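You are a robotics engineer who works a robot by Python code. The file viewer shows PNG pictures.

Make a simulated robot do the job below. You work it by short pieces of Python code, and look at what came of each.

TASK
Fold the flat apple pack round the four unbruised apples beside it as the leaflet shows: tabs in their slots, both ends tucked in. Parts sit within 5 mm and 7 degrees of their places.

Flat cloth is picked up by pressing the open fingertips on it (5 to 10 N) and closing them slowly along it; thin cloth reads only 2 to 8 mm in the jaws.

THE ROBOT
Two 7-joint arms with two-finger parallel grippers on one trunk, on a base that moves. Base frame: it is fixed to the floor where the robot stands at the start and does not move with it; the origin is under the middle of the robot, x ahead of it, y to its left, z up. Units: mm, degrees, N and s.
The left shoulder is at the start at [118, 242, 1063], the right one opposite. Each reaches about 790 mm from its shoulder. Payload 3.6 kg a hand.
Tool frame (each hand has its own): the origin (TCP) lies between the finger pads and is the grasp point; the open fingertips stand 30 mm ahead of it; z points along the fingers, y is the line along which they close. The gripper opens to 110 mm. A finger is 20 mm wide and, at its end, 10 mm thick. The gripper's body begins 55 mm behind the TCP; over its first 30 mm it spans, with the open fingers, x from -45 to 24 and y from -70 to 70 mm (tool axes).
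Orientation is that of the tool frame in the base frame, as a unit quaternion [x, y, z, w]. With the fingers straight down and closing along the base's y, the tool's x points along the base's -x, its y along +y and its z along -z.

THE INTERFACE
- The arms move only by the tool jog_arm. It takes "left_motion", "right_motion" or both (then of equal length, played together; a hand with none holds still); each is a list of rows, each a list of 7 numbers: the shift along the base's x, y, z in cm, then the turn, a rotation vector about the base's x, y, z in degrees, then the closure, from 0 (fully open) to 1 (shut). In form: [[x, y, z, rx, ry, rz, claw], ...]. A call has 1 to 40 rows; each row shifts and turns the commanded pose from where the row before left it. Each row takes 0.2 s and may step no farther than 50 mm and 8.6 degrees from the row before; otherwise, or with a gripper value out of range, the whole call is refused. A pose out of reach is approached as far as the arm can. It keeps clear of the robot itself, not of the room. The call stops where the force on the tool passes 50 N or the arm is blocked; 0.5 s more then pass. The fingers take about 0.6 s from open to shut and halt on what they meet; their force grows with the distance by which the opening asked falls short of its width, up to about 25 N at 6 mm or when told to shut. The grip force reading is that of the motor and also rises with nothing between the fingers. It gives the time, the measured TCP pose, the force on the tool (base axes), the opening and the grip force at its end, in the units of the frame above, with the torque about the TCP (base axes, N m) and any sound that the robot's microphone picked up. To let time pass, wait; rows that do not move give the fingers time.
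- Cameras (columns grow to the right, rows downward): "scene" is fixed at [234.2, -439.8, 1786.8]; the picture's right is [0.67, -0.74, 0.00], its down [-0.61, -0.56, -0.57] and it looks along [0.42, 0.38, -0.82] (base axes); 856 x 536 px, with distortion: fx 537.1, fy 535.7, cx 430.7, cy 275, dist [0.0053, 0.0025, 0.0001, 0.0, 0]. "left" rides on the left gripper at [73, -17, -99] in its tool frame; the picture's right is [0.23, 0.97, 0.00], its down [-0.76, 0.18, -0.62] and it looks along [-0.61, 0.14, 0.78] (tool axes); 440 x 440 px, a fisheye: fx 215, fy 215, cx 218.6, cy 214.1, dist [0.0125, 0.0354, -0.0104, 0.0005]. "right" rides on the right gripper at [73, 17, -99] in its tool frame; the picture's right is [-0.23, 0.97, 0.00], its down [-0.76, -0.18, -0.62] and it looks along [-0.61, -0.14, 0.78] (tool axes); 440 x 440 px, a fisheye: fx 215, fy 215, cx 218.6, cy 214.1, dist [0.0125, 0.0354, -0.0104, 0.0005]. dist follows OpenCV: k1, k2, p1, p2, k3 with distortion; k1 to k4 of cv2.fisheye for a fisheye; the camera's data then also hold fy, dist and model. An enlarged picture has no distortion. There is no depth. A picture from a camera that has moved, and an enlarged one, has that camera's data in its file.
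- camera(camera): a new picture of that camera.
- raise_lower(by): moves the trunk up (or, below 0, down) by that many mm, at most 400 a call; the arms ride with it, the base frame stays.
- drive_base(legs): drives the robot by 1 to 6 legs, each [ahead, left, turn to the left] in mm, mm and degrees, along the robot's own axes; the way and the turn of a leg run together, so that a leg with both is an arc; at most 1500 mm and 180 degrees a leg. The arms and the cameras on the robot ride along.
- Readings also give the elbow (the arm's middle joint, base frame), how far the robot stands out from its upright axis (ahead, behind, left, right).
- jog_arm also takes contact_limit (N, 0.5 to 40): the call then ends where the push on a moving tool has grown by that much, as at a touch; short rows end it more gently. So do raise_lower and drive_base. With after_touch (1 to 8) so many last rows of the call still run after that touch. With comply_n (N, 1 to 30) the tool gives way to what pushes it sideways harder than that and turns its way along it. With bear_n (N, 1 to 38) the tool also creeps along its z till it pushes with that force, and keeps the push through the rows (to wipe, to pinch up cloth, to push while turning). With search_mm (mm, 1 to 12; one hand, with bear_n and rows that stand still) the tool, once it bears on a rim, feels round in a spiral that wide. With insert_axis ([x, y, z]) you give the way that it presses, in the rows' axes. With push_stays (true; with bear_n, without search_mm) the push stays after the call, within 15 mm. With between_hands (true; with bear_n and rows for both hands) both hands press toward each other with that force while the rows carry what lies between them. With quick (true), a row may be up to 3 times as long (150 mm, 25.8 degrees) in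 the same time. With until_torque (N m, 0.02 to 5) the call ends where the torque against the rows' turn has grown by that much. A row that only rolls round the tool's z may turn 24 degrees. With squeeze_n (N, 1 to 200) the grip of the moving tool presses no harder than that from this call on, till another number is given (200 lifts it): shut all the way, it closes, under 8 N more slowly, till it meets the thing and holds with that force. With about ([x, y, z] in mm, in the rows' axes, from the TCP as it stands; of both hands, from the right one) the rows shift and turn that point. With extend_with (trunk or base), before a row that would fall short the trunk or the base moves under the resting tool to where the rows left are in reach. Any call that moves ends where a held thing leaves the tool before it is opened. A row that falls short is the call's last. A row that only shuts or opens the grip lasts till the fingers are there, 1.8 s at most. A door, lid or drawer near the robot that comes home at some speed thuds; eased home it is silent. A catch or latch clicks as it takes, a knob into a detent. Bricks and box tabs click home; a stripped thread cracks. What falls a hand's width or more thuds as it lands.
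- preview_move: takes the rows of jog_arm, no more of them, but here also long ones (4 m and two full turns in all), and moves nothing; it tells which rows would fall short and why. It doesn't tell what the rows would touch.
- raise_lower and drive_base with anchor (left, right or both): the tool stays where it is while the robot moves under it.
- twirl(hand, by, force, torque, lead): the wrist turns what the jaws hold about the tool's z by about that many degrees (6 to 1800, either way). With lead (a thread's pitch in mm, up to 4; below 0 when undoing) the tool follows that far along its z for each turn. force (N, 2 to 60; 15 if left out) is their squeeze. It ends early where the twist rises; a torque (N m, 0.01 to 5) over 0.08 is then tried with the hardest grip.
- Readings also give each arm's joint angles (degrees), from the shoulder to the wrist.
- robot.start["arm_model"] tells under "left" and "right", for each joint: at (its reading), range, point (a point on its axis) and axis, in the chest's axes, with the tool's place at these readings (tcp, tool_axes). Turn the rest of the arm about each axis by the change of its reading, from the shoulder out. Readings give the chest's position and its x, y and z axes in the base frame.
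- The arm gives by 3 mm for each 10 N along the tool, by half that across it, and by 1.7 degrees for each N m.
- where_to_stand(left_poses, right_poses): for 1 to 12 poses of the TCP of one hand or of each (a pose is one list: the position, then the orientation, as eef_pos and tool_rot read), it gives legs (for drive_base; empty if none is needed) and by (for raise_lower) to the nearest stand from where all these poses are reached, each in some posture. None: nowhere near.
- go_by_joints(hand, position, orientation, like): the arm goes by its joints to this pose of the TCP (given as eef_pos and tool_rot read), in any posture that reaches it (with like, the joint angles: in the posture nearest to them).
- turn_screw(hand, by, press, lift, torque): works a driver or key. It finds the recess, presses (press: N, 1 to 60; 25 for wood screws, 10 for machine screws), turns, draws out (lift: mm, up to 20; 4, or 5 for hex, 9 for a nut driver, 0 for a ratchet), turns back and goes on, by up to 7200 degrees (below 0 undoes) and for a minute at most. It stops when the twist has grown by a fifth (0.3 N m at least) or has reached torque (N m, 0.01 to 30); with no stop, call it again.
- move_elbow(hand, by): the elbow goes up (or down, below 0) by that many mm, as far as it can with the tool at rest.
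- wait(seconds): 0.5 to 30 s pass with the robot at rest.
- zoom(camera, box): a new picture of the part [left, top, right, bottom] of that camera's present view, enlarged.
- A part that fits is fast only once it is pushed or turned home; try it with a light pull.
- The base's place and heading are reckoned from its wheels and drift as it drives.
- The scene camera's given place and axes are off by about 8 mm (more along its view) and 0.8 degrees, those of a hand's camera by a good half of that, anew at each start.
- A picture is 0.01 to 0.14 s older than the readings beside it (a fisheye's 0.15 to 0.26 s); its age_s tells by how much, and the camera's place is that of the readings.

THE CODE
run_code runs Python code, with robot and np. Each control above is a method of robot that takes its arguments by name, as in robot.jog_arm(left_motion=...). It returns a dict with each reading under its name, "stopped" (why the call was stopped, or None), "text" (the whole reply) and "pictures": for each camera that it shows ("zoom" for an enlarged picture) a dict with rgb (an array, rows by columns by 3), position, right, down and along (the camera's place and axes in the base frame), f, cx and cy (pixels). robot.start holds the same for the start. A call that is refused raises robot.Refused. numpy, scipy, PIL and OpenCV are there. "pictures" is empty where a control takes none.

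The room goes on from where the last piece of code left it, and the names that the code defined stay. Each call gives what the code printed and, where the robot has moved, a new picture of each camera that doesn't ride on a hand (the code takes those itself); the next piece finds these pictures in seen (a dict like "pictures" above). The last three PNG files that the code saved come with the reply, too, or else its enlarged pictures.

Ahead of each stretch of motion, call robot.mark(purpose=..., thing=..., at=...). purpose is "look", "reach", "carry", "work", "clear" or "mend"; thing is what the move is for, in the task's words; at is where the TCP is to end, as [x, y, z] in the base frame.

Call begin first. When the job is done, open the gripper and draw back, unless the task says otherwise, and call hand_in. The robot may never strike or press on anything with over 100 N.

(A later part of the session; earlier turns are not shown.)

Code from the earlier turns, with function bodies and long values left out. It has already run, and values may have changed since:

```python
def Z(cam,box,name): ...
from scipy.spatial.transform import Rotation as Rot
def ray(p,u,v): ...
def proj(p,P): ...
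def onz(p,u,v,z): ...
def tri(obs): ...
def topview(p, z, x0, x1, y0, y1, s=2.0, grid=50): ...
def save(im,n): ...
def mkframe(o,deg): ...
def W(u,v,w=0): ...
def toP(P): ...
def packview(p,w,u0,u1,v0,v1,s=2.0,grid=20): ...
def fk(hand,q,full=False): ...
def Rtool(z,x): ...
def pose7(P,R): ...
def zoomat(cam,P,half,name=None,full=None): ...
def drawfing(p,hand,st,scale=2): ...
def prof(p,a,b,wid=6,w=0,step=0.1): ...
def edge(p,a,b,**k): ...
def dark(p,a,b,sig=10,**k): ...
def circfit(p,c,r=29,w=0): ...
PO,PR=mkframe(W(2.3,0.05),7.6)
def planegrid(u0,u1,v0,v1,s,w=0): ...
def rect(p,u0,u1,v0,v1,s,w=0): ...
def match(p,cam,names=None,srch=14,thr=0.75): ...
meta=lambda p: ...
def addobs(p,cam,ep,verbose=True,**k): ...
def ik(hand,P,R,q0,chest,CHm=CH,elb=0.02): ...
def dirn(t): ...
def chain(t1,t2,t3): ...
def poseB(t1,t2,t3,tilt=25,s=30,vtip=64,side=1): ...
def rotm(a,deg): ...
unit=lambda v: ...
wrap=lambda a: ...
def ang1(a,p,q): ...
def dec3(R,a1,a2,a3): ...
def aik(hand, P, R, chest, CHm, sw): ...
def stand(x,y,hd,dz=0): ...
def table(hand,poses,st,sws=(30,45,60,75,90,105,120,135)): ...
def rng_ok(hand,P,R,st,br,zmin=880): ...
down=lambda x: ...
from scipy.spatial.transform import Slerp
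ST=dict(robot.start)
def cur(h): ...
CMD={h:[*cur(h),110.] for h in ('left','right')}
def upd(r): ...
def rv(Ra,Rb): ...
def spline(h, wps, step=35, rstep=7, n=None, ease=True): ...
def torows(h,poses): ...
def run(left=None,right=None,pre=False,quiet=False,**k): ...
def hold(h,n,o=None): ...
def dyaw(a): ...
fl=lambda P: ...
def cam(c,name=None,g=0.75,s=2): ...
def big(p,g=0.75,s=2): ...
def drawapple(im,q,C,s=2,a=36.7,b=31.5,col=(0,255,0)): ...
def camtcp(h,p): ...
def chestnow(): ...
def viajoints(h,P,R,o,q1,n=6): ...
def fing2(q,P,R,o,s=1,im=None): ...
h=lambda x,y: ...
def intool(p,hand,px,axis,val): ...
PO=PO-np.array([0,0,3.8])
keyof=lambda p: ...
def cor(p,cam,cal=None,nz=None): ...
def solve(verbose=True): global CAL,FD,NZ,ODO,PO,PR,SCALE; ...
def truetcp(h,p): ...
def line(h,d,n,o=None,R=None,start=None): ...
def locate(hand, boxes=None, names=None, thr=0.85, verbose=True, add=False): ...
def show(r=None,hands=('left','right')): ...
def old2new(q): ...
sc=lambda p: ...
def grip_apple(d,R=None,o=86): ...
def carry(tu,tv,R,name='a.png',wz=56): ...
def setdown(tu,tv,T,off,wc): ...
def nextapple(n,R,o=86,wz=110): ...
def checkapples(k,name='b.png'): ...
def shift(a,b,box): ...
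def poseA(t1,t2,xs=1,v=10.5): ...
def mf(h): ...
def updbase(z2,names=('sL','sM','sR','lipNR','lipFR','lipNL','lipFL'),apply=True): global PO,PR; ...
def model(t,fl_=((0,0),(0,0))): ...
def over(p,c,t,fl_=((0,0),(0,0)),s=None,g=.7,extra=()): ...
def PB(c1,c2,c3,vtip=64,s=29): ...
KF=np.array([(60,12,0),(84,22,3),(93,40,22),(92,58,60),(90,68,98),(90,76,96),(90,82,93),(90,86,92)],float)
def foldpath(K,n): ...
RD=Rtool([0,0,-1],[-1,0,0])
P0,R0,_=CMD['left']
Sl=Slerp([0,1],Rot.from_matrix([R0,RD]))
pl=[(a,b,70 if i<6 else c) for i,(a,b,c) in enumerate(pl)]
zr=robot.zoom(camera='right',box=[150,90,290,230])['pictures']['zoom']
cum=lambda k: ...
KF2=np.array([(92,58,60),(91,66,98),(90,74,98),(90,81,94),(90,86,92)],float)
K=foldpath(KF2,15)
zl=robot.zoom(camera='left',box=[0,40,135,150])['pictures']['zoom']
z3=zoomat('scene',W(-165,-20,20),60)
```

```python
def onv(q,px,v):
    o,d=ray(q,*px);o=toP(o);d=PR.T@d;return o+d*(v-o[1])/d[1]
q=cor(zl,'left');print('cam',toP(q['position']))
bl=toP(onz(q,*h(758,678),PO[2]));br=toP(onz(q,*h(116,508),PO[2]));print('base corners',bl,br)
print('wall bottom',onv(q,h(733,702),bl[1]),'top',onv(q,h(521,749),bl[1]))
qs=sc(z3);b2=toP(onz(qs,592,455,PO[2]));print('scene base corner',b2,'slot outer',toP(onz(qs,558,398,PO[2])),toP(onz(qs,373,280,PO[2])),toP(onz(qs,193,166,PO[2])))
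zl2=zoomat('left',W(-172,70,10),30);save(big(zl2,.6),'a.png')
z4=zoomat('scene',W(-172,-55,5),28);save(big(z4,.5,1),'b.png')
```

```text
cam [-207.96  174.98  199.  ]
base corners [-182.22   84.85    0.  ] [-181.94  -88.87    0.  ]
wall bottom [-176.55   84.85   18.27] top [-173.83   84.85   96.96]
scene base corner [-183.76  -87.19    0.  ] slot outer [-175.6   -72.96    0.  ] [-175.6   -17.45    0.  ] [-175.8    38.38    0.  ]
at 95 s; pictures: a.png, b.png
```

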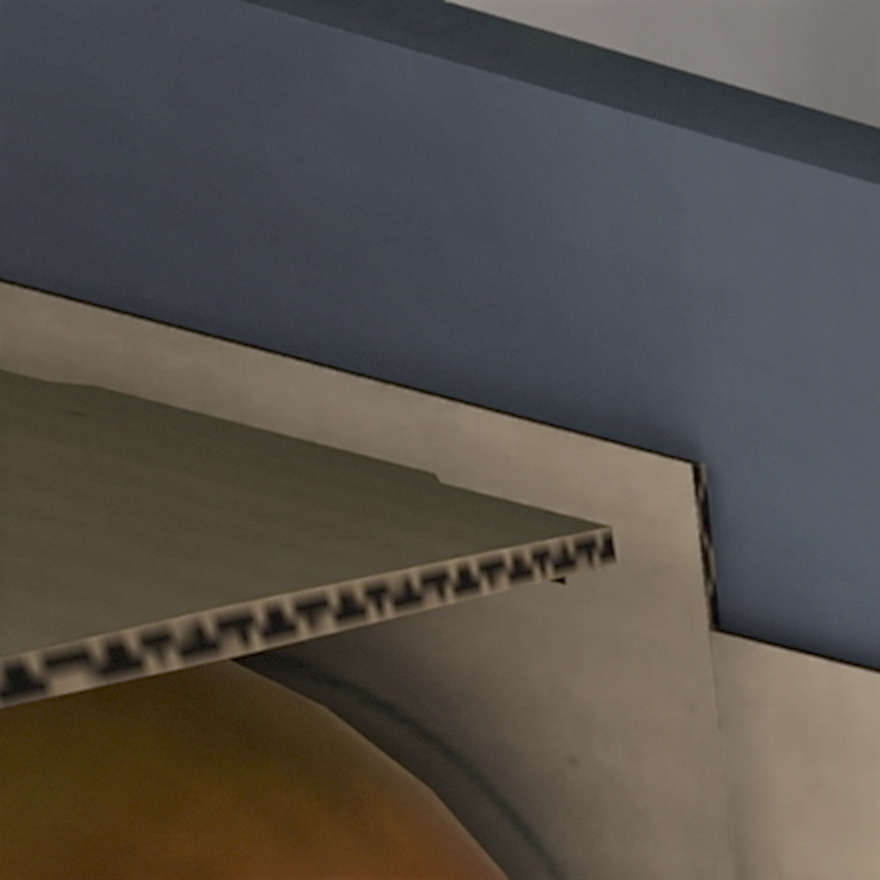

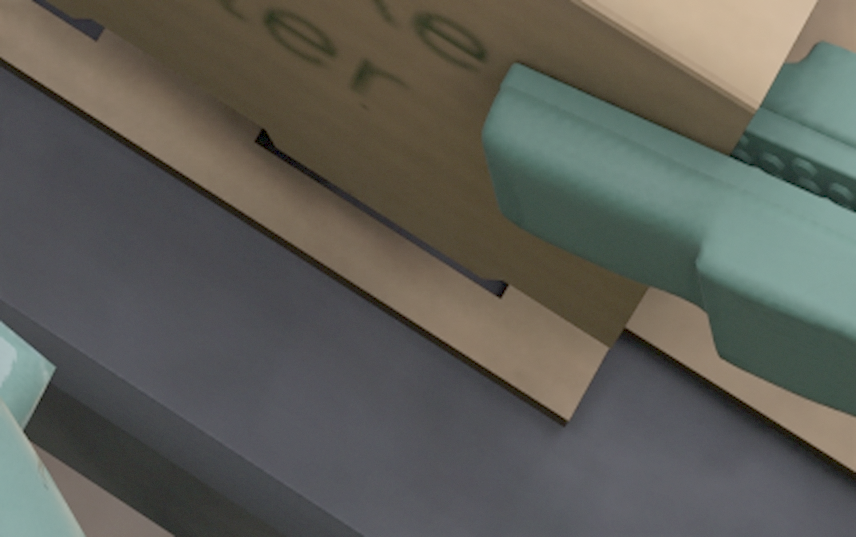

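```python
Rf_=PB(90,90,90)[1]
a=line('right',[3.05,0,-12.5],3,R=Rf_);run(right=a+[a[-1]]*2);print(mf('right'))
def wallshots():
    zl=zoomat('left',W(-168,80,35),48);z4=zoomat('scene',W(-172,-30,5),36);save(big(zl,.6),'a.png');save(big(z4,.5,1),'b.png');return zl,z4
zl,z4=wallshots()
```

```text
t 96.6 []
  right P [-171.55  -90.7    61.55] err [-0.67  1.49  1.81] F [-0.62  0.68  0.9 ] Tq(Ncm) [-13.15   7.69   1.  ] op 2.3 gf 24.9 
     q [  57.8   82.8  -74.   133.   -48.7   47.5 -108.2] el [ 445.  -796.  1016.7]
[-0.67  0.59 -0.21]
at 97 s; pictures: scene, a.png, b.png
```

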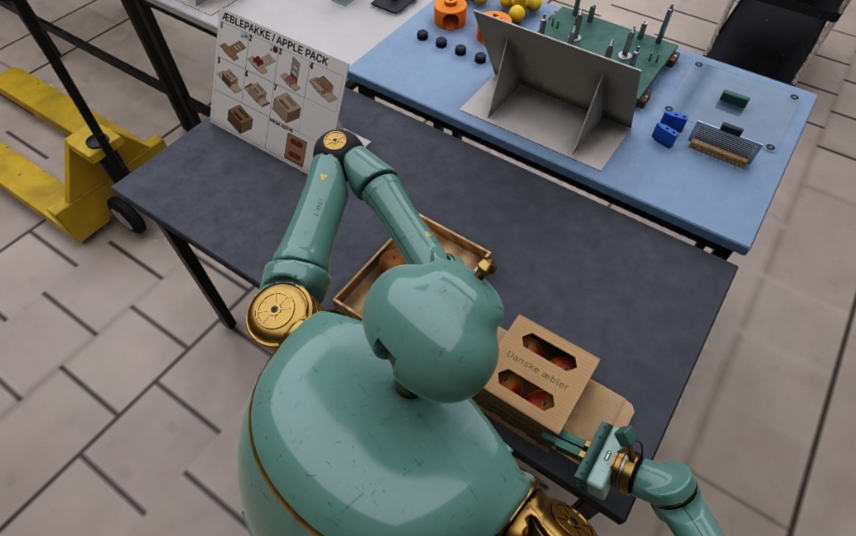

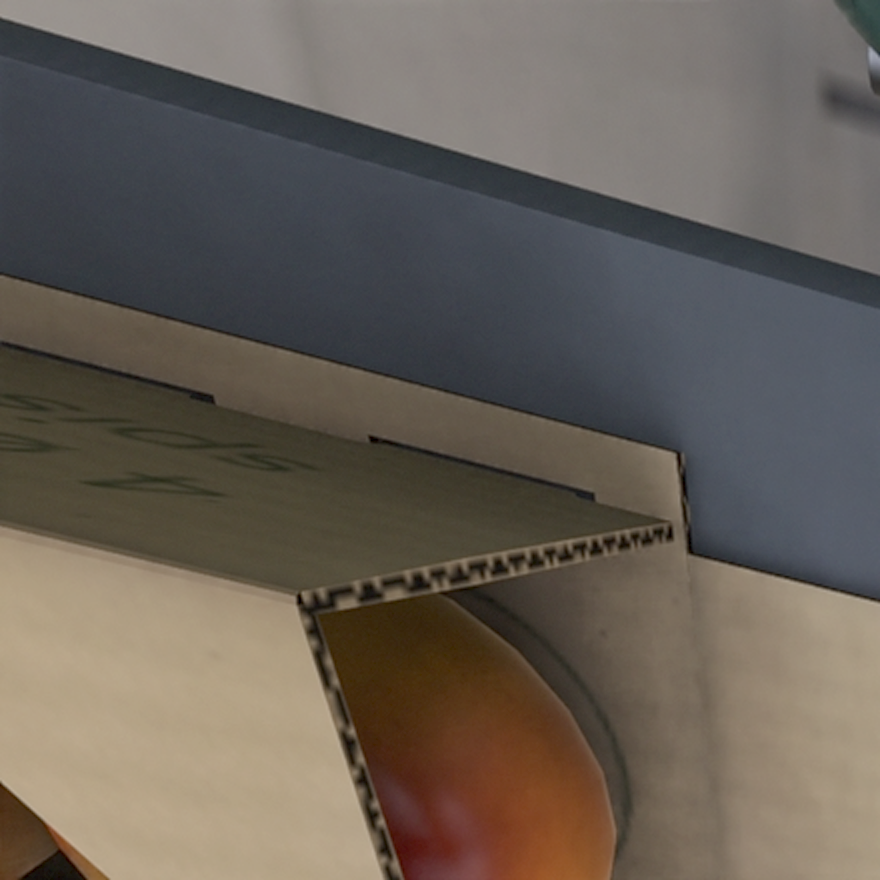

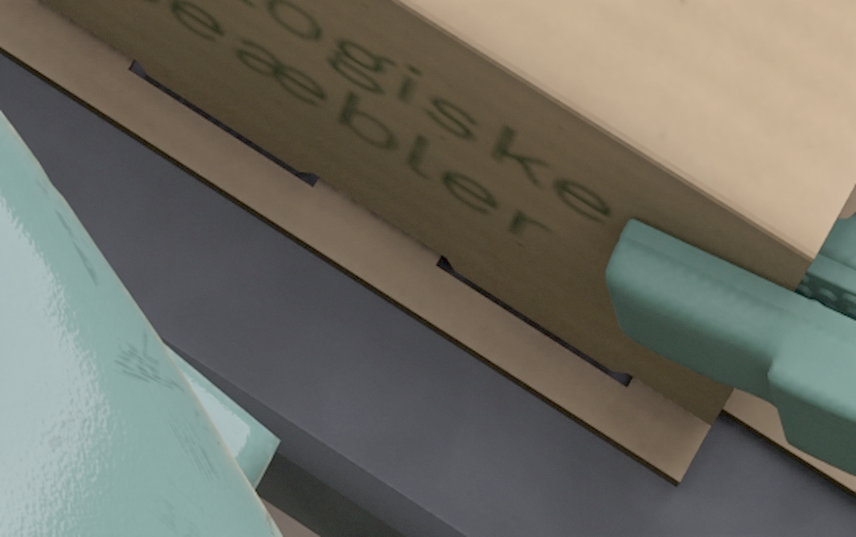

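```python
q=cor(zl,'left');bl=toP(onz(q,*h(677,452),PO[2]));print(bl,onv(q,h(672,531),bl[1]),onv(q,h(309,604),bl[1]))
robot.mark(purpose='work',thing='apple pack (tabs into their slots)',at=fl(CMD['right'][0]-[0,0,5]))
r=run(right=line('right',[0,0,-8],10),contact_limit=12);print(r['text'][-400:])
zl,z4=wallshots()
```

```text
[-182.49   84.95    0.  ] [-171.94   84.95    4.54] [-171.77   84.95   83.65]
t 99.0 ['heard: click, click, click, click, click, click', "stopped in row 9 (right hand): the force on the tool changed by as much as was asked; the commanded pose now lies on the row's line, as far along as t"]
  right P [-171.73  -92.09   57.85] err [0. 0. 0.] F [-1.18  0.25  3.4 ] Tq(Ncm) [-15.5  -3.1   0. ] op 2.3 gf 24.8 
     q [  57.2   82.5  -74.1  132.7  -48.6   47.4 -109. ] el [ 444.4 -791.3 1015.8]
: [273.1, -247.2, 0.3]
stands out: [449.0, 324.0, 463.0, 615.0]
chest position: [374.0, -246.3, 1066.1]
chest axes: [[0.9611, 0.0009, -0.2763], [-0.0009, 1.0, 0.0], [0.2763, 0.0003, 0.9611]]
heard: click, click, click, click, click, click
stopped in row 9 (right hand): the force on the tool changed by as much as was asked; the commanded pose now lies on the row's line, as far along as the tool got
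at 99 s; pictures: scene, a.png, b.png
```

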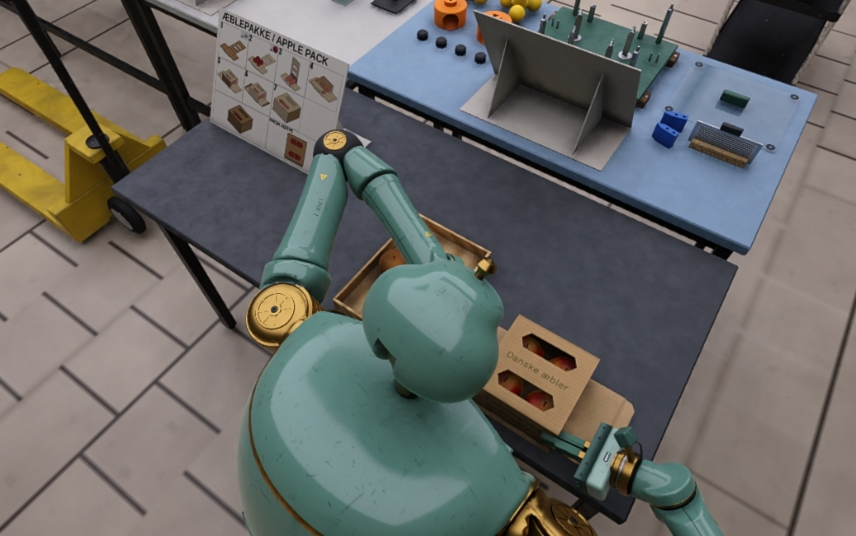

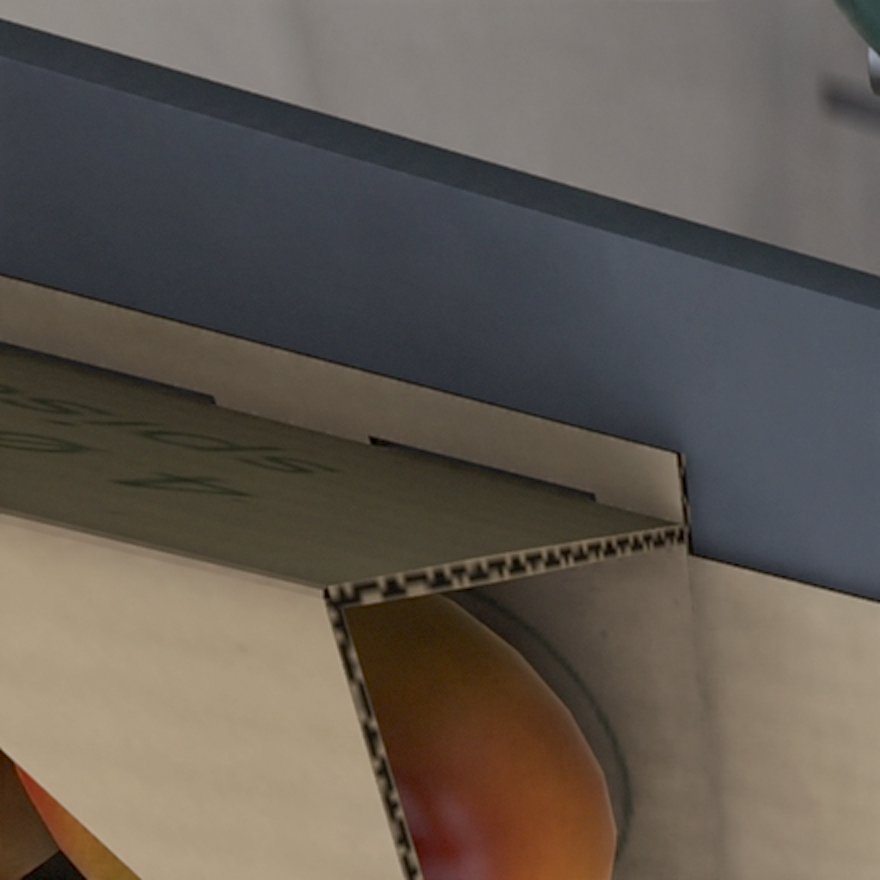

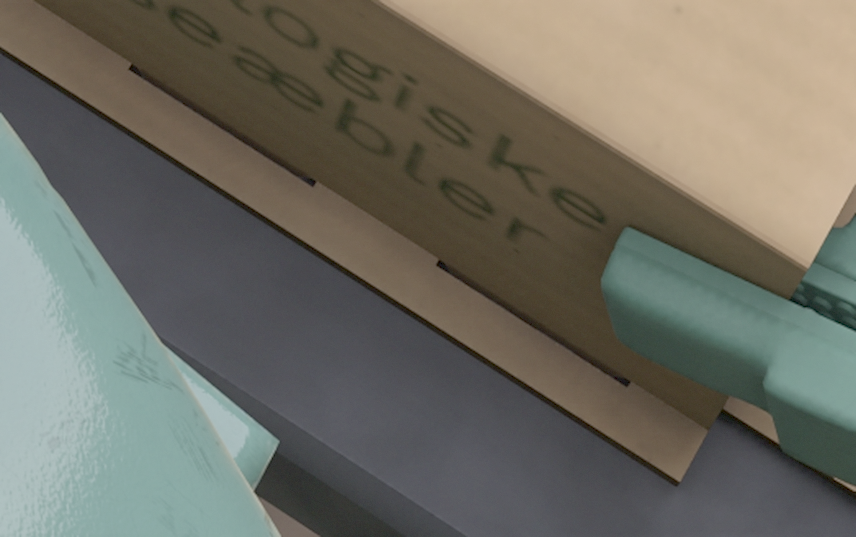

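```python
robot.mark(purpose='work',thing='apple pack (light pull on the tabs)',at=fl(CMD['right'][0]+[0,0,2.5]))
a=line('right',[0,0,2.8],3);run(right=a+[a[-1]]*3);print(mf('right'))
zl,z4=wallshots()
```

```text
t 100.2 []
  right P [-170.27  -91.77   59.85] err [ 1.45  0.32 -0.8 ] F [ 0.33 -0.55 -4.7 ] Tq(Ncm) [-15.5    4.96  -6.  ] op 2.3 gf 24.6 
     q [  57.5   82.6  -73.9  133.   -48.8   47.3 -108.1] el [ 444.4 -791.3 1015.8]
[ 0.09 -0.14 -4.22]
at 100 s; pictures: scene, a.png, b.png
```

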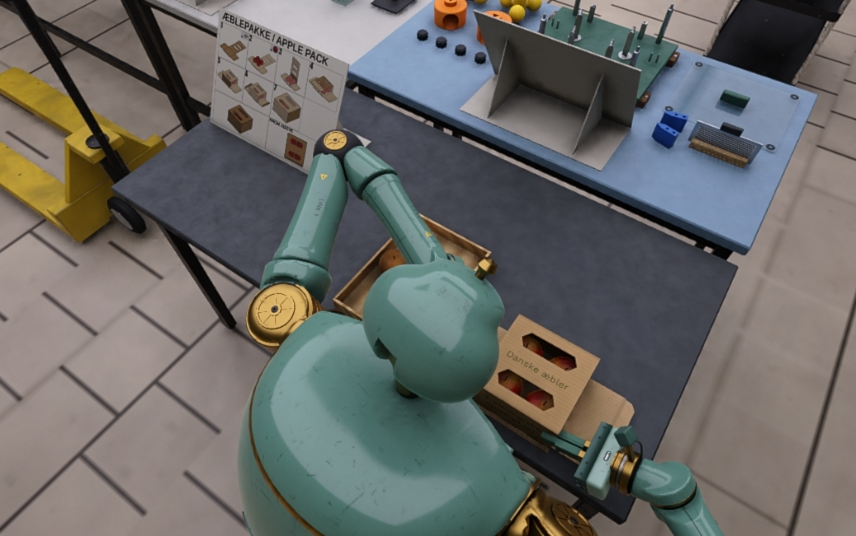

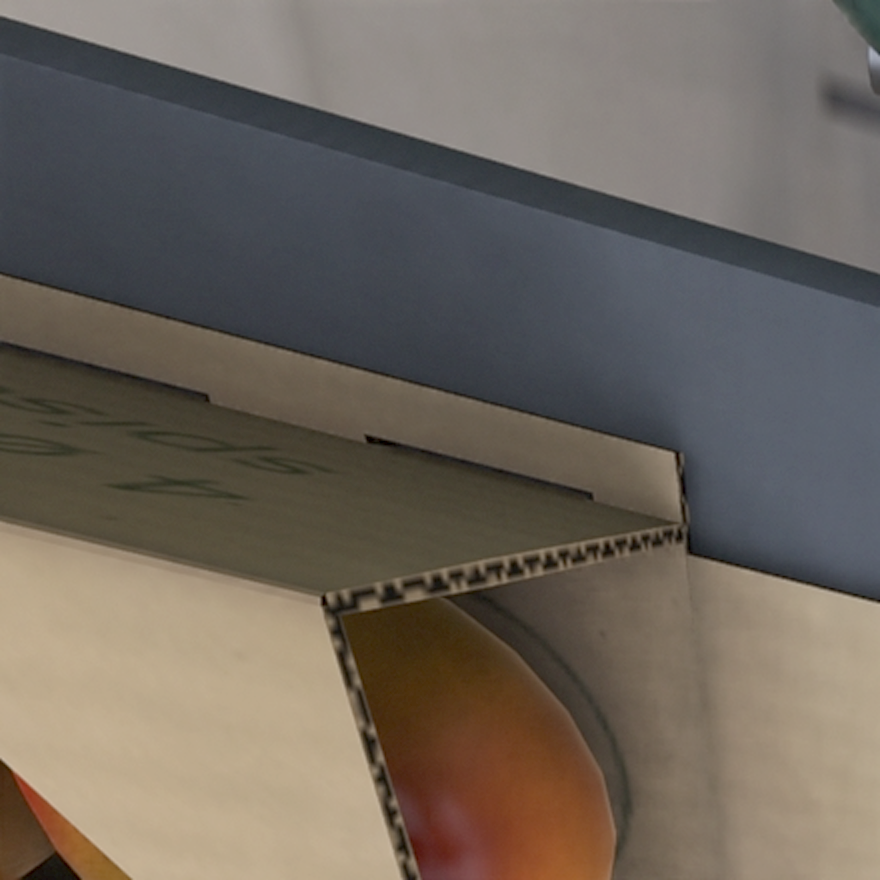

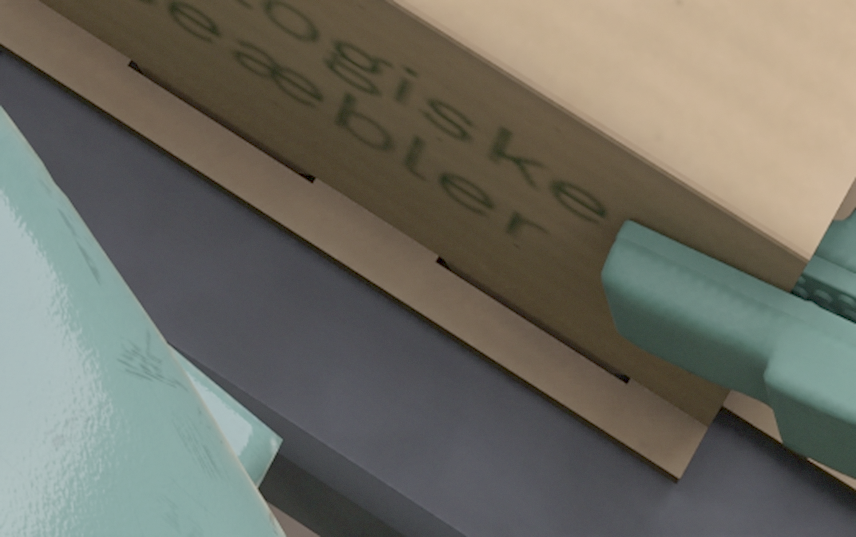

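```python
Rf_=CMD['right'][1];zt=PR.T@Rf_[:,2]
robot.mark(purpose='clear',thing='apple pack (front wall)',at=fl(CMD['right'][0]-Rf_[:,2]*50))
a=line('right',[-0.5,0,-2.2],2);b=line('right',[-1,0,0],2,o=12.5,start=a[-1]);c=line('right',np.array([0,-30,5.]),3,start=b[-1]);d=line('right',-zt*20,1,start=c[-1])
run(right=a+b+[b[-1]]+c+d)
zl,z4=wallshots();z2=zoomat('scene',W(-85,-70,0),100);updbase(z2);save(over(z2,'scene',(90,180,270)),'b.png');save(over(cam('right'),'right',(90,180,270)),'c.png')
stn=chestnow()
for hand,s,br in (('left',1,-1),('right',-1,1)):
    for xs in (1,-1):
        for P in ((-87,s*200,27),(-87,s*105,108),(-87,s*95,95)):
            print(hand,'cam out' if xs==1 else 'cam in',P,rng_ok(hand,W(*P),down([0,s*xs,0]),stn,br),[np.round(x[0]) for x in aik(hand,W(*P),down([0,s*xs,0]),*stn,92) if np.sign(x[0][5])==br])
```

```text
t 102.8 []
  right P [-172.49 -141.68   71.05] err [ 0.6  -0.79  0.77] F [ 0.1  -0.01  0.2 ] Tq(Ncm) [-1.12 -0.87  0.  ] op 12.1 gf 0.0 
     q [  56.7   89.6  -71.8  128.5  -43.4   58.5 -120.3] el [ 417.2 -798.3 1042.9]
base shift [0.04 0.13 0.11] ['lipFR'] res 0.0
left cam out (-87, 200, 27) ---########33 [array([ 101.,   40.,  -99.,  135.,  110., -102.,   45.])]
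left cam out (-87, 105, 108) ---6######### [array([ 110.,   20.,  -89.,  123.,  129., -109.,   55.])]
left cam out (-87, 95, 95) ---6######### [array([ 109.,   19.,  -91.,  122.,  126., -108.,   55.])]
left cam in (-87, 200, 27) ---########33 [array([ 101.,   40.,  -99.,  135.,  110., -102., -135.])]
left cam in (-87, 105, 108) ---6########7 [array([ 110.,   20.,  -89.,  123.,  129., -109., -125.])]
left cam in (-87, 95, 95) ---6######### [array([ 109.,   19.,  -91.,  122.,  126., -108., -125.])]
right cam out (-87, -200, 27) ---5#####3333 [array([  97.,   65.,  -93.,  129., -131.,  101.,  116.])]
right cam out (-87, -105, 108) ---5#######33 [array([ 111.,   48.,  -92.,  131., -121.,  109.,  131.])]
right cam out (-87, -95, 95) ---5#######33 [array([ 110.,   46.,  -92.,  131., -122.,  108.,  134.])]
right cam in (-87, -200, 27) ---5#####3333 [array([  97.,   65.,  -93.,  129., -131.,  101.,  -64.])]
right cam in (-87, -105, 108) ---5#######33 [array([ 111.,   48.,  -92.,  131., -121.,  109.,  -49.])]
right cam in (-87, -95, 95) ---5#######33 [array([ 110.,   46.,  -92.,  131., -122.,  108.,  -46.])]
at 103 s; pictures: scene, a.png, b.png, c.png
```

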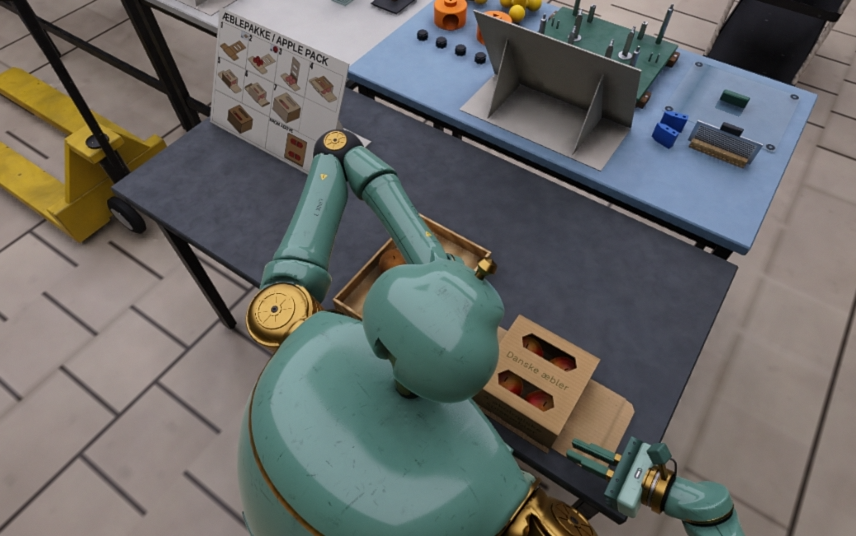

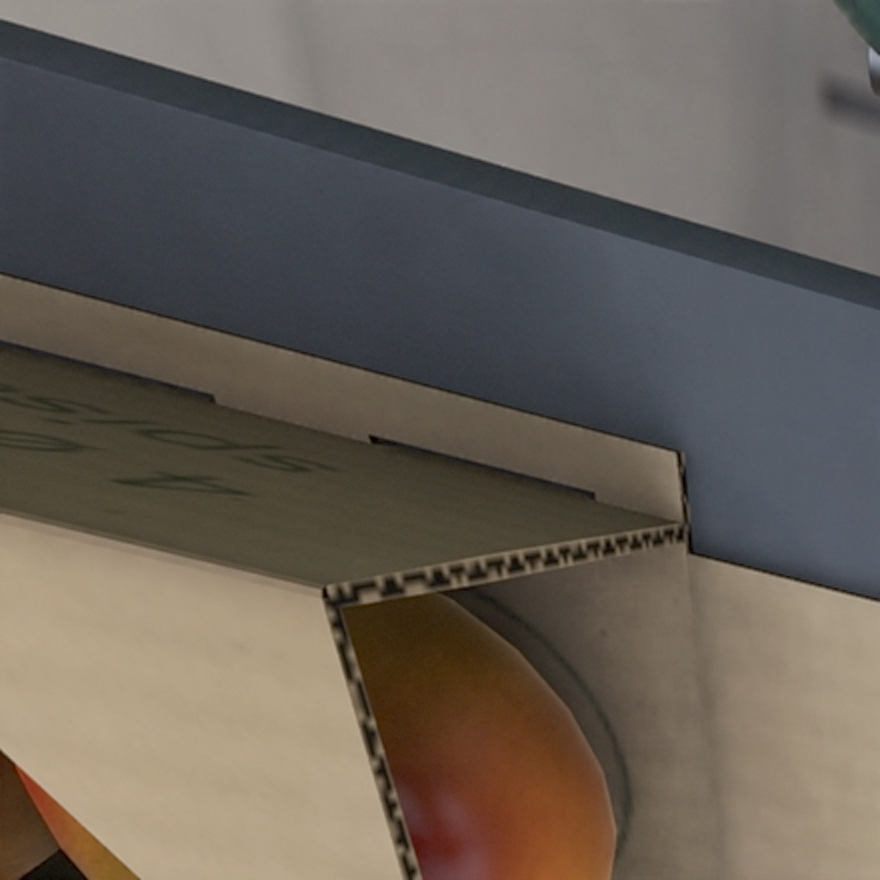

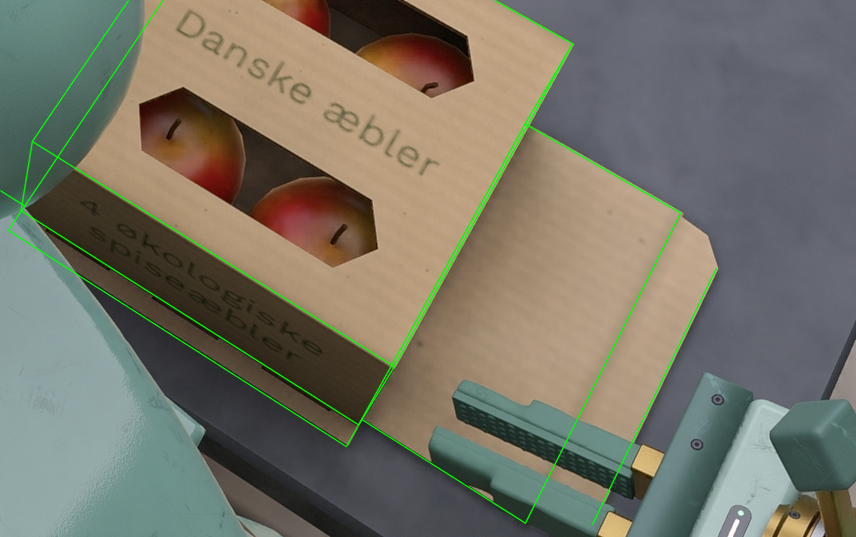

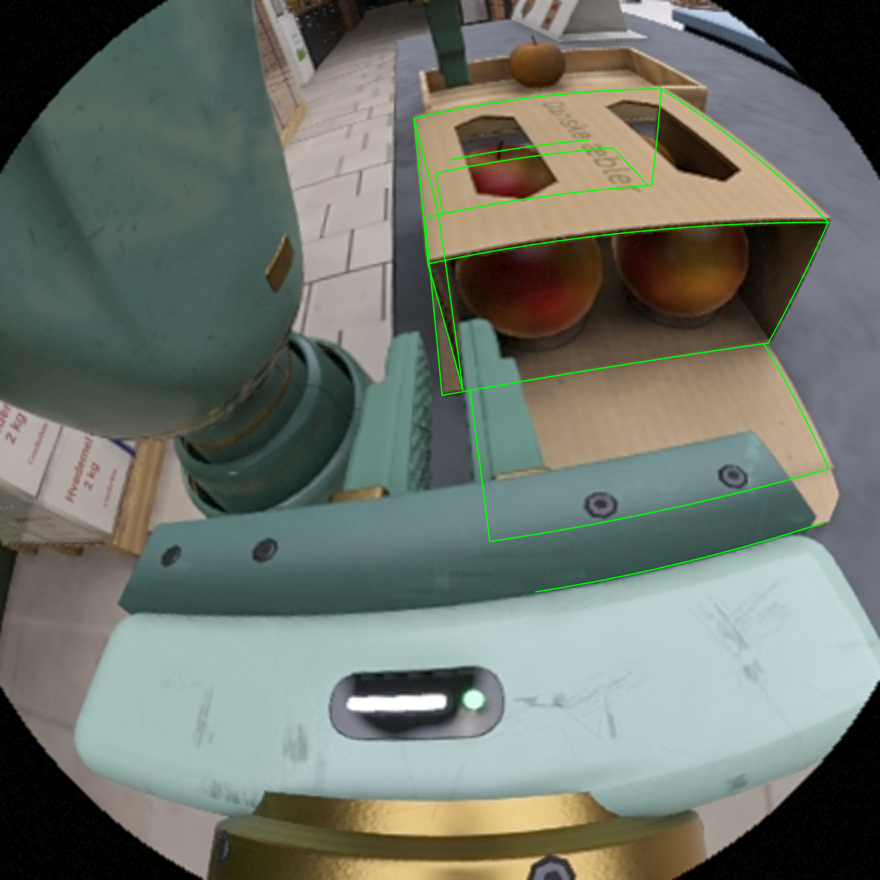

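```python
RV=down([0,1,0])
pr=spline('right',[(W(-130,-185,85),Slerp([0,1],Rot.from_matrix([CMD['right'][1],RV]))(.6).as_matrix(),45),(W(-87,-203,45),RV,60)])
pl=spline('left',[(W(-100,195,88),Slerp([0,1],Rot.from_matrix([CMD['left'][1],RV]))(.92).as_matrix(),48),(W(-87,201,45),RV,60)],rstep=7.5)
n=max(len(pl),len(pr))
pr=spline('right',[(W(-130,-185,85),Slerp([0,1],Rot.from_matrix([CMD['right'][1],RV]))(.6).as_matrix(),45),(W(-87,-203,45),RV,60)],n=n)
if run(left=pl,right=pr,pre=True).startswith('every'):
    robot.mark(purpose='reach',thing='apple pack (lips of both ends)',at=fl(W(-87,-198,27)))
    run(left=pl,right=pr)
    LOC={}
    for hh,nm in (('left','a.png'),('right','b.png')):
        LOC[hh]=locate(hh,names=('lipNL','lipFL') if hh=='left' else ('lipNR','lipFR'),thr=.8);save(over(LOC[hh][0],hh,(90,180,270)),nm);print(PR.T@rv(RV,cur(hh)[1]))
```

```text
15 rows: every row is in reach
t 106.1 []
  left P [-87.44 202.51  44.85] err [-0.44  1.51 -0.15] F [-0.27 -0.57  0.6 ] Tq(Ncm) [ 0.  0. -2.] op 59.7 gf 0.0 
     q [  92.2   40.5  -85.7  136.1  117.9 -115.8   50.5] el [ 640.   178.4 1002.5]
  right P [ -88.13 -202.44   45.85] err [-1.13  0.56  0.85] F [ 0.1  -0.01 -0.7 ] Tq(Ncm) [-0.87  1.12 -4.  ] op 59.8 gf 0.0 
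     q [  81.4   64.8  -70.9  130.2 -138.5  114.8  -71.5] el [ 543.1 -757.3 1002.3]
no marks
[ 0.08 -0.09 -0.11]
right 2 marks rms 0.01 d [-1.55 -2.13  0.52 -0.03  0.02 -0.05] TCP [ -89.31 -203.25   45.49] -cmd [-2.31 -0.25  0.49] -read [-1.18 -0.81 -0.36]
[ 0.05 -0.57 -0.44]
at 106 s; pictures: scene, a.png, b.png
```

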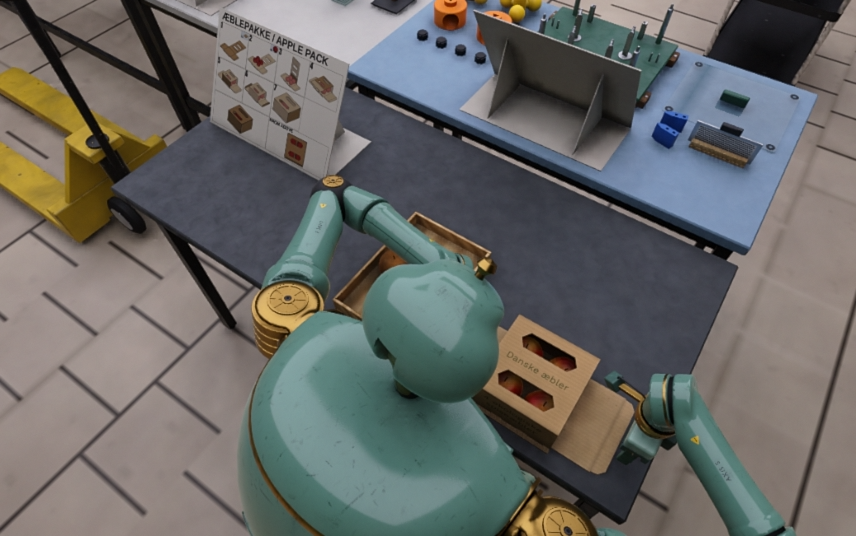

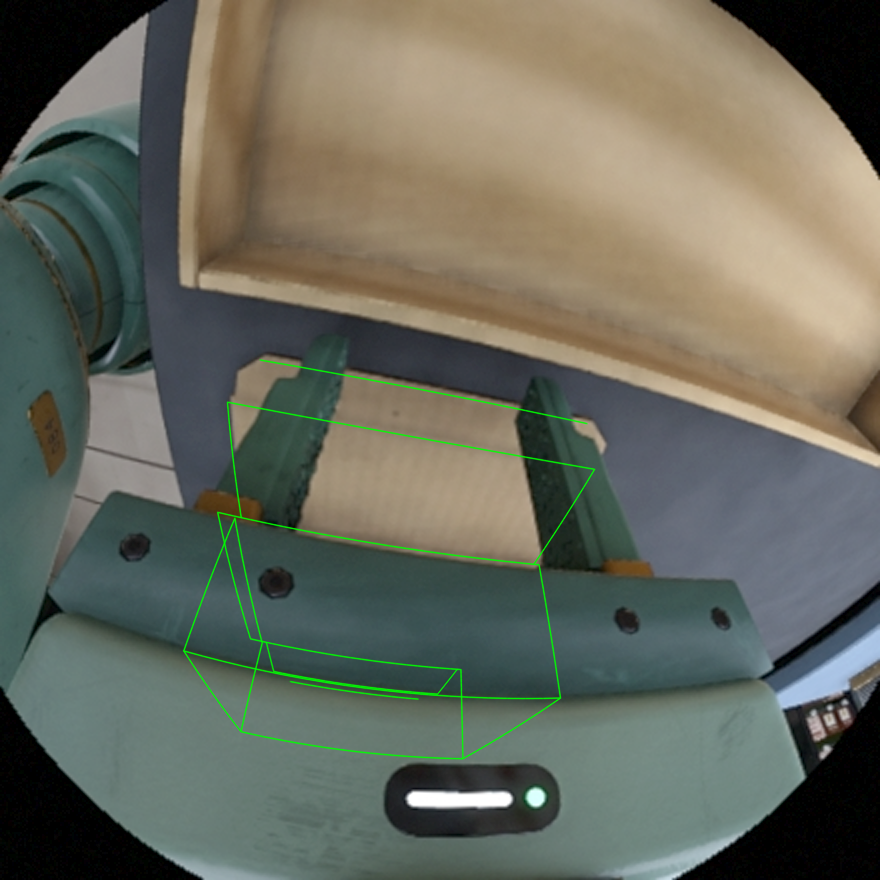

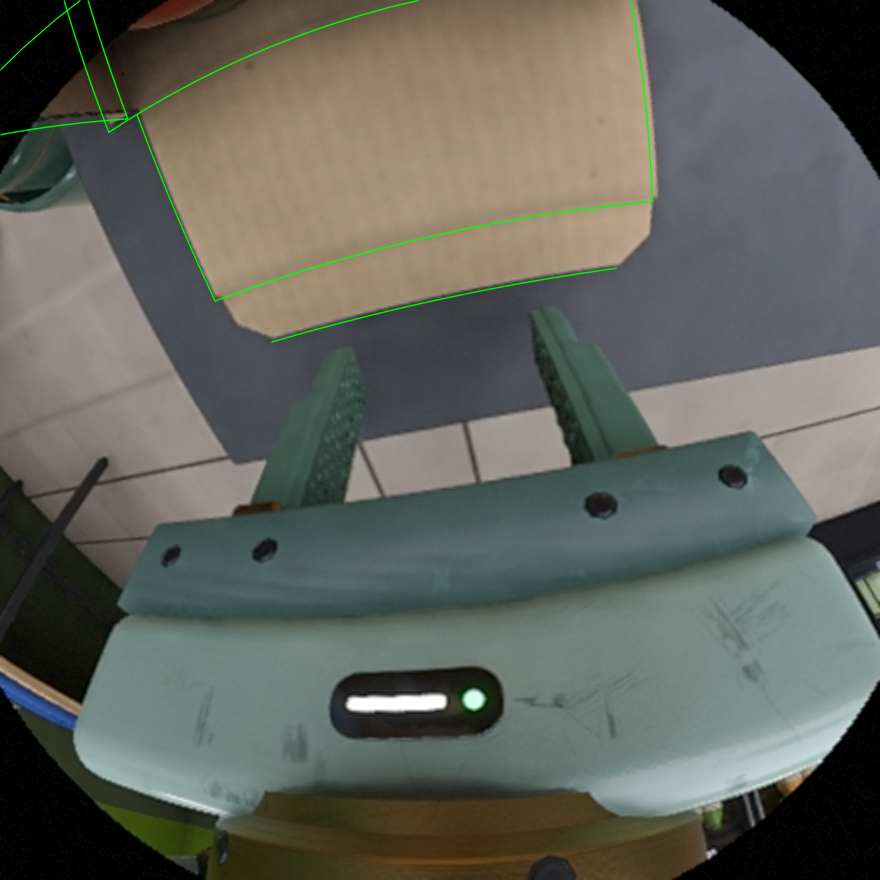

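```python
def gap(hh,w=0,nm=None):
    s=1 if hh=='left' else -1;z=robot.zoom(camera=hh,box=[135,110,305,280])['pictures']['zoom'];q=cor(z,hh);T=toP(camtcp(hh,z))
    e=[edge(q,(u,s*180),(u,s*196),w=w)[1] for u in (-107,-87,-67)];print(hh,'edge',np.array(e),'camTCP',T,'gap',round(s*(T[1]-np.mean(e))-10,2))
    if nm: save(big(z),nm)
    return z
gap('left');gap('right')
RVr=rotm(PR@unit([0,.5,.35]),0.55)@RV
al=line('left',[0.5,-0.5,-14],2);ar=line('right',[2,2.5,-14],2,R=RVr)
bl_=line('left',[0,0,-8],8,start=al[-1]);br_=line('right',[0,0,-8],8,start=ar[-1])
r=run(left=al+bl_,right=ar+br_,contact_limit=3)
CMD['left'][1]=RV;CMD['right'][1]=RVr
oth='right' if 'left hand' in r['stopped'] else 'left';Rk=CMD[oth][1]
if ST[oth+'_ft_force'][2]<1.5: run(**{oth:line(oth,[0,0,-5],6)},contact_limit=3);CMD[oth][1]=Rk
gap('left',nm='a.png');gap('right',nm='b.png')
for hh in ('left','right'): print(PR.T@rv(RV,cur(hh)[1]))
z4=zoomat('scene',W(-100,-188,5),36);save(big(z4,.7,1),'c.png')
```

```text
left edge [190.3 190.2 190. ] camTCP [-86.89 202.83  45.88] gap 2.66
right edge [-185.9 -185.9 -185.9] camTCP [ -87.4  -201.29   44.93] gap 5.39
t 108.4 ["stopped in row 8 (left hand): the force on the tool changed by as much as was asked; the commanded pose now lies on the row's line, as far along as th"]
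  left P [-85.87 202.91  27.35] err [0. 0. 0.] F [-1.92 -0.06  1.3 ] Tq(Ncm) [-1.98  0.25  2.  ] op 59.9 gf 0.1 
     q [  89.2   40.5  -86.4  135.   114.  -115.1   49.1] el [638.9 170.2 987.6]
  right P [ -84.94 -200.33   27.45] err [0. 0. 0.] F [0.39 0.66 0.6 ] Tq(Ncm) [ 1.73 -2.24  1.  ] op 59.8 gf 0.1 
     q [  79.6   63.6  -72.3  128.7 -140.1  113.   -71.2] el [ 541.8 -754.6  992.2]
t 109.8 ["stopped in row 5 (right hand): the force on the tool changed by as much as was asked; the commanded pose now lies on the row's line, as far along as t"]
  right P [ -83.74 -201.19   26.35] err [0. 0. 0.] F [-0.4   0.05  1.7 ] Tq(Ncm) [-1.1  7.2 -3. ] op 59.8 gf 0.2 
     q [  79.6   63.5  -72.4  128.4 -140.1  112.9  -71.4] el [ 543.2 -752.8  996.1]
left edge [187.5 187.5 187.4] camTCP [-86.   202.03  28.18] gap 4.56
right edge [-187.2 -187.2 -187.2] camTCP [ -83.5  -201.13   25.86] gap 3.93
[ 0.24 -0.1  -0.03]
[-0.41 -0.06  0.05]
at 110 s; pictures: scene, a.png, b.png, c.png
```

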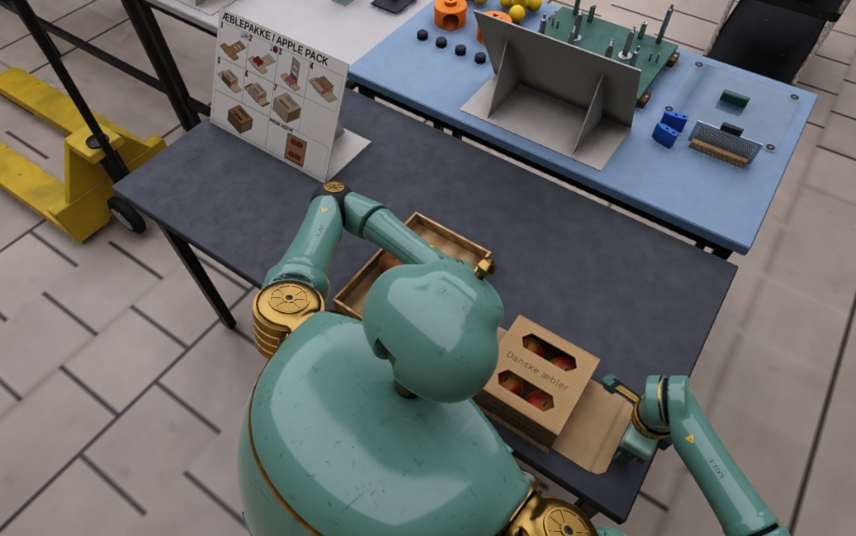

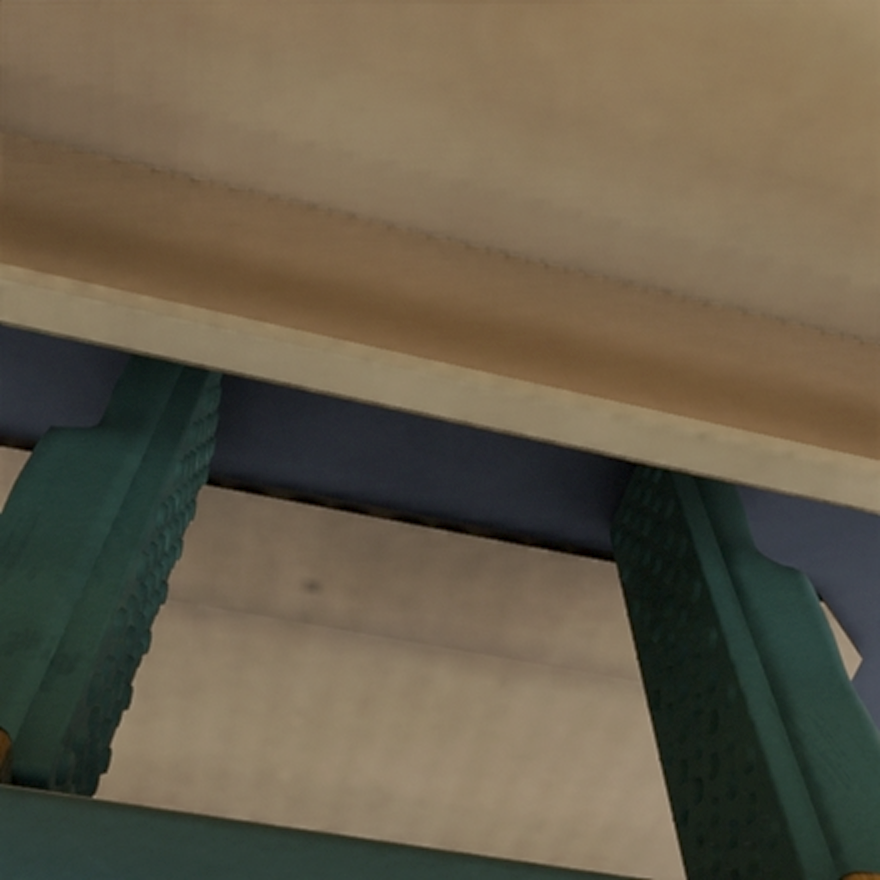

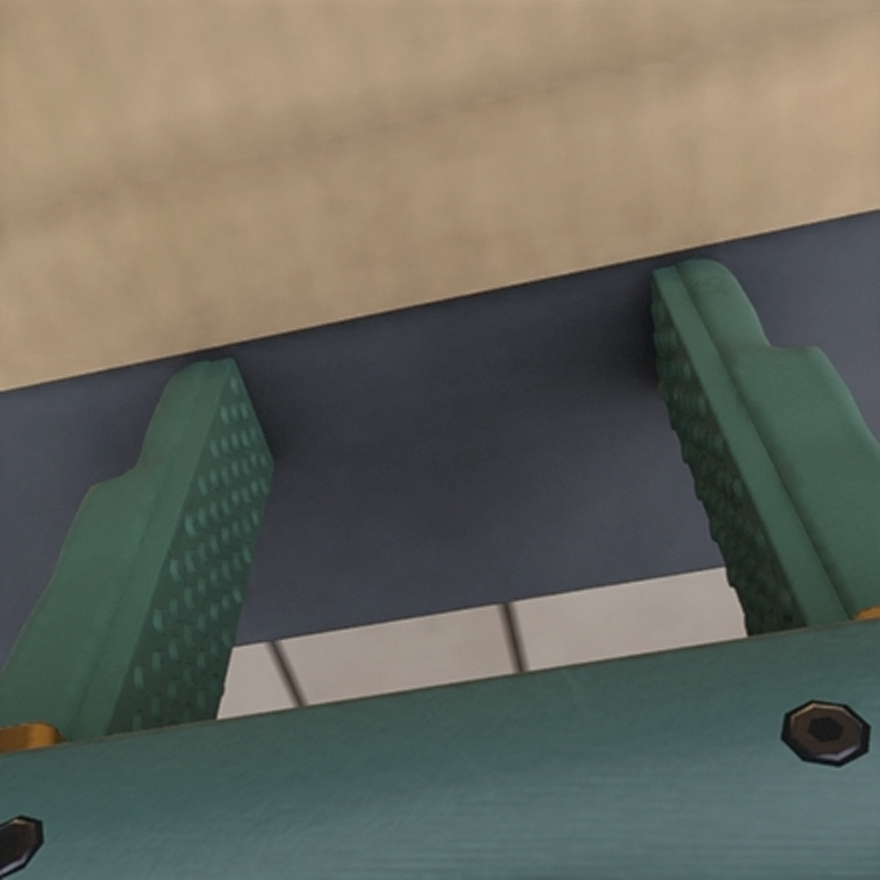

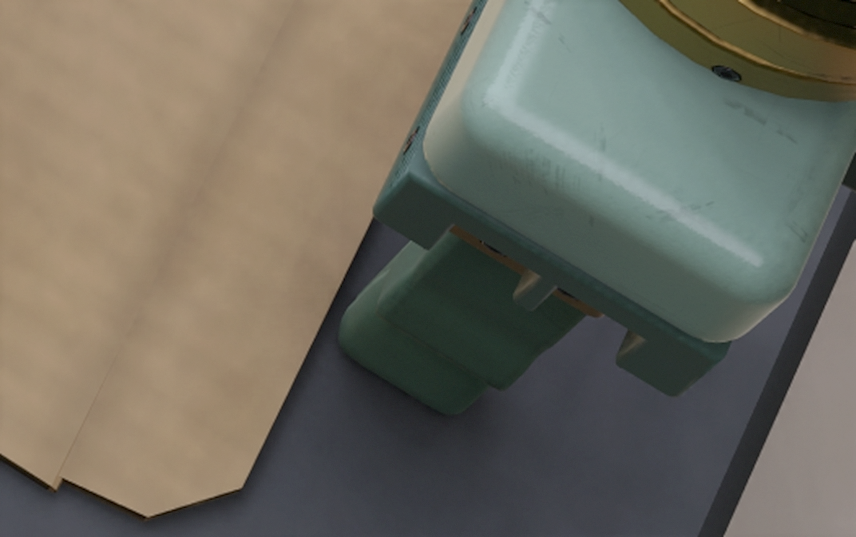

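```python
robot.mark(purpose='work',thing='apple pack (fold up both lips)',at=fl(W(-87,-176,40)))
def both(dl,dr,n,still=3,**k):
    a=line('left',dl,n);b=line('right',dr,n);r=run(left=a+[a[-1]]*still,right=b+[b[-1]]*still,**k)
    if still>1 and not r['stopped']: print('mean F',mf('left'),mf('right'))
    return r
both([0,-5.6,0],[0,5.6,0],4)
gap('left',nm='a.png');gap('right',nm='b.png')
```

```text
t 111.3 []
  left P [-85.14 198.38  26.75] err [ 0.73  1.07 -0.6 ] F [0.53 8.9  2.3 ] Tq(Ncm) [28.41  1.43  1.  ] op 59.9 gf 0.1 
     q [  89.9   39.2  -87.1  134.3  114.5 -115.5   49.9] el [640.3 170.6 993.1]
  right P [ -84.19 -196.79   27.05] err [-0.45 -1.21  0.7 ] F [-2.7  -8.53  3.1 ] Tq(Ncm) [-25.2   -7.88   2.  ] op 59.6 gf 0.0 
     q [  79.8   62.8  -72.7  128.7 -140.6  113.7  -70.8] el [ 546.8 -753.6  995.3]
mean F [1.48 9.84 3.01] [-2.35 -9.09  2.33]
left edge [188.4 188.4 188.3] camTCP [-86.78 197.78  26.91] gap -0.59
right edge [-187.5 -187.4 -187.3] camTCP [ -84.22 -197.48   26.21] gap 0.08
at 111 s; pictures: scene, a.png, b.png
```

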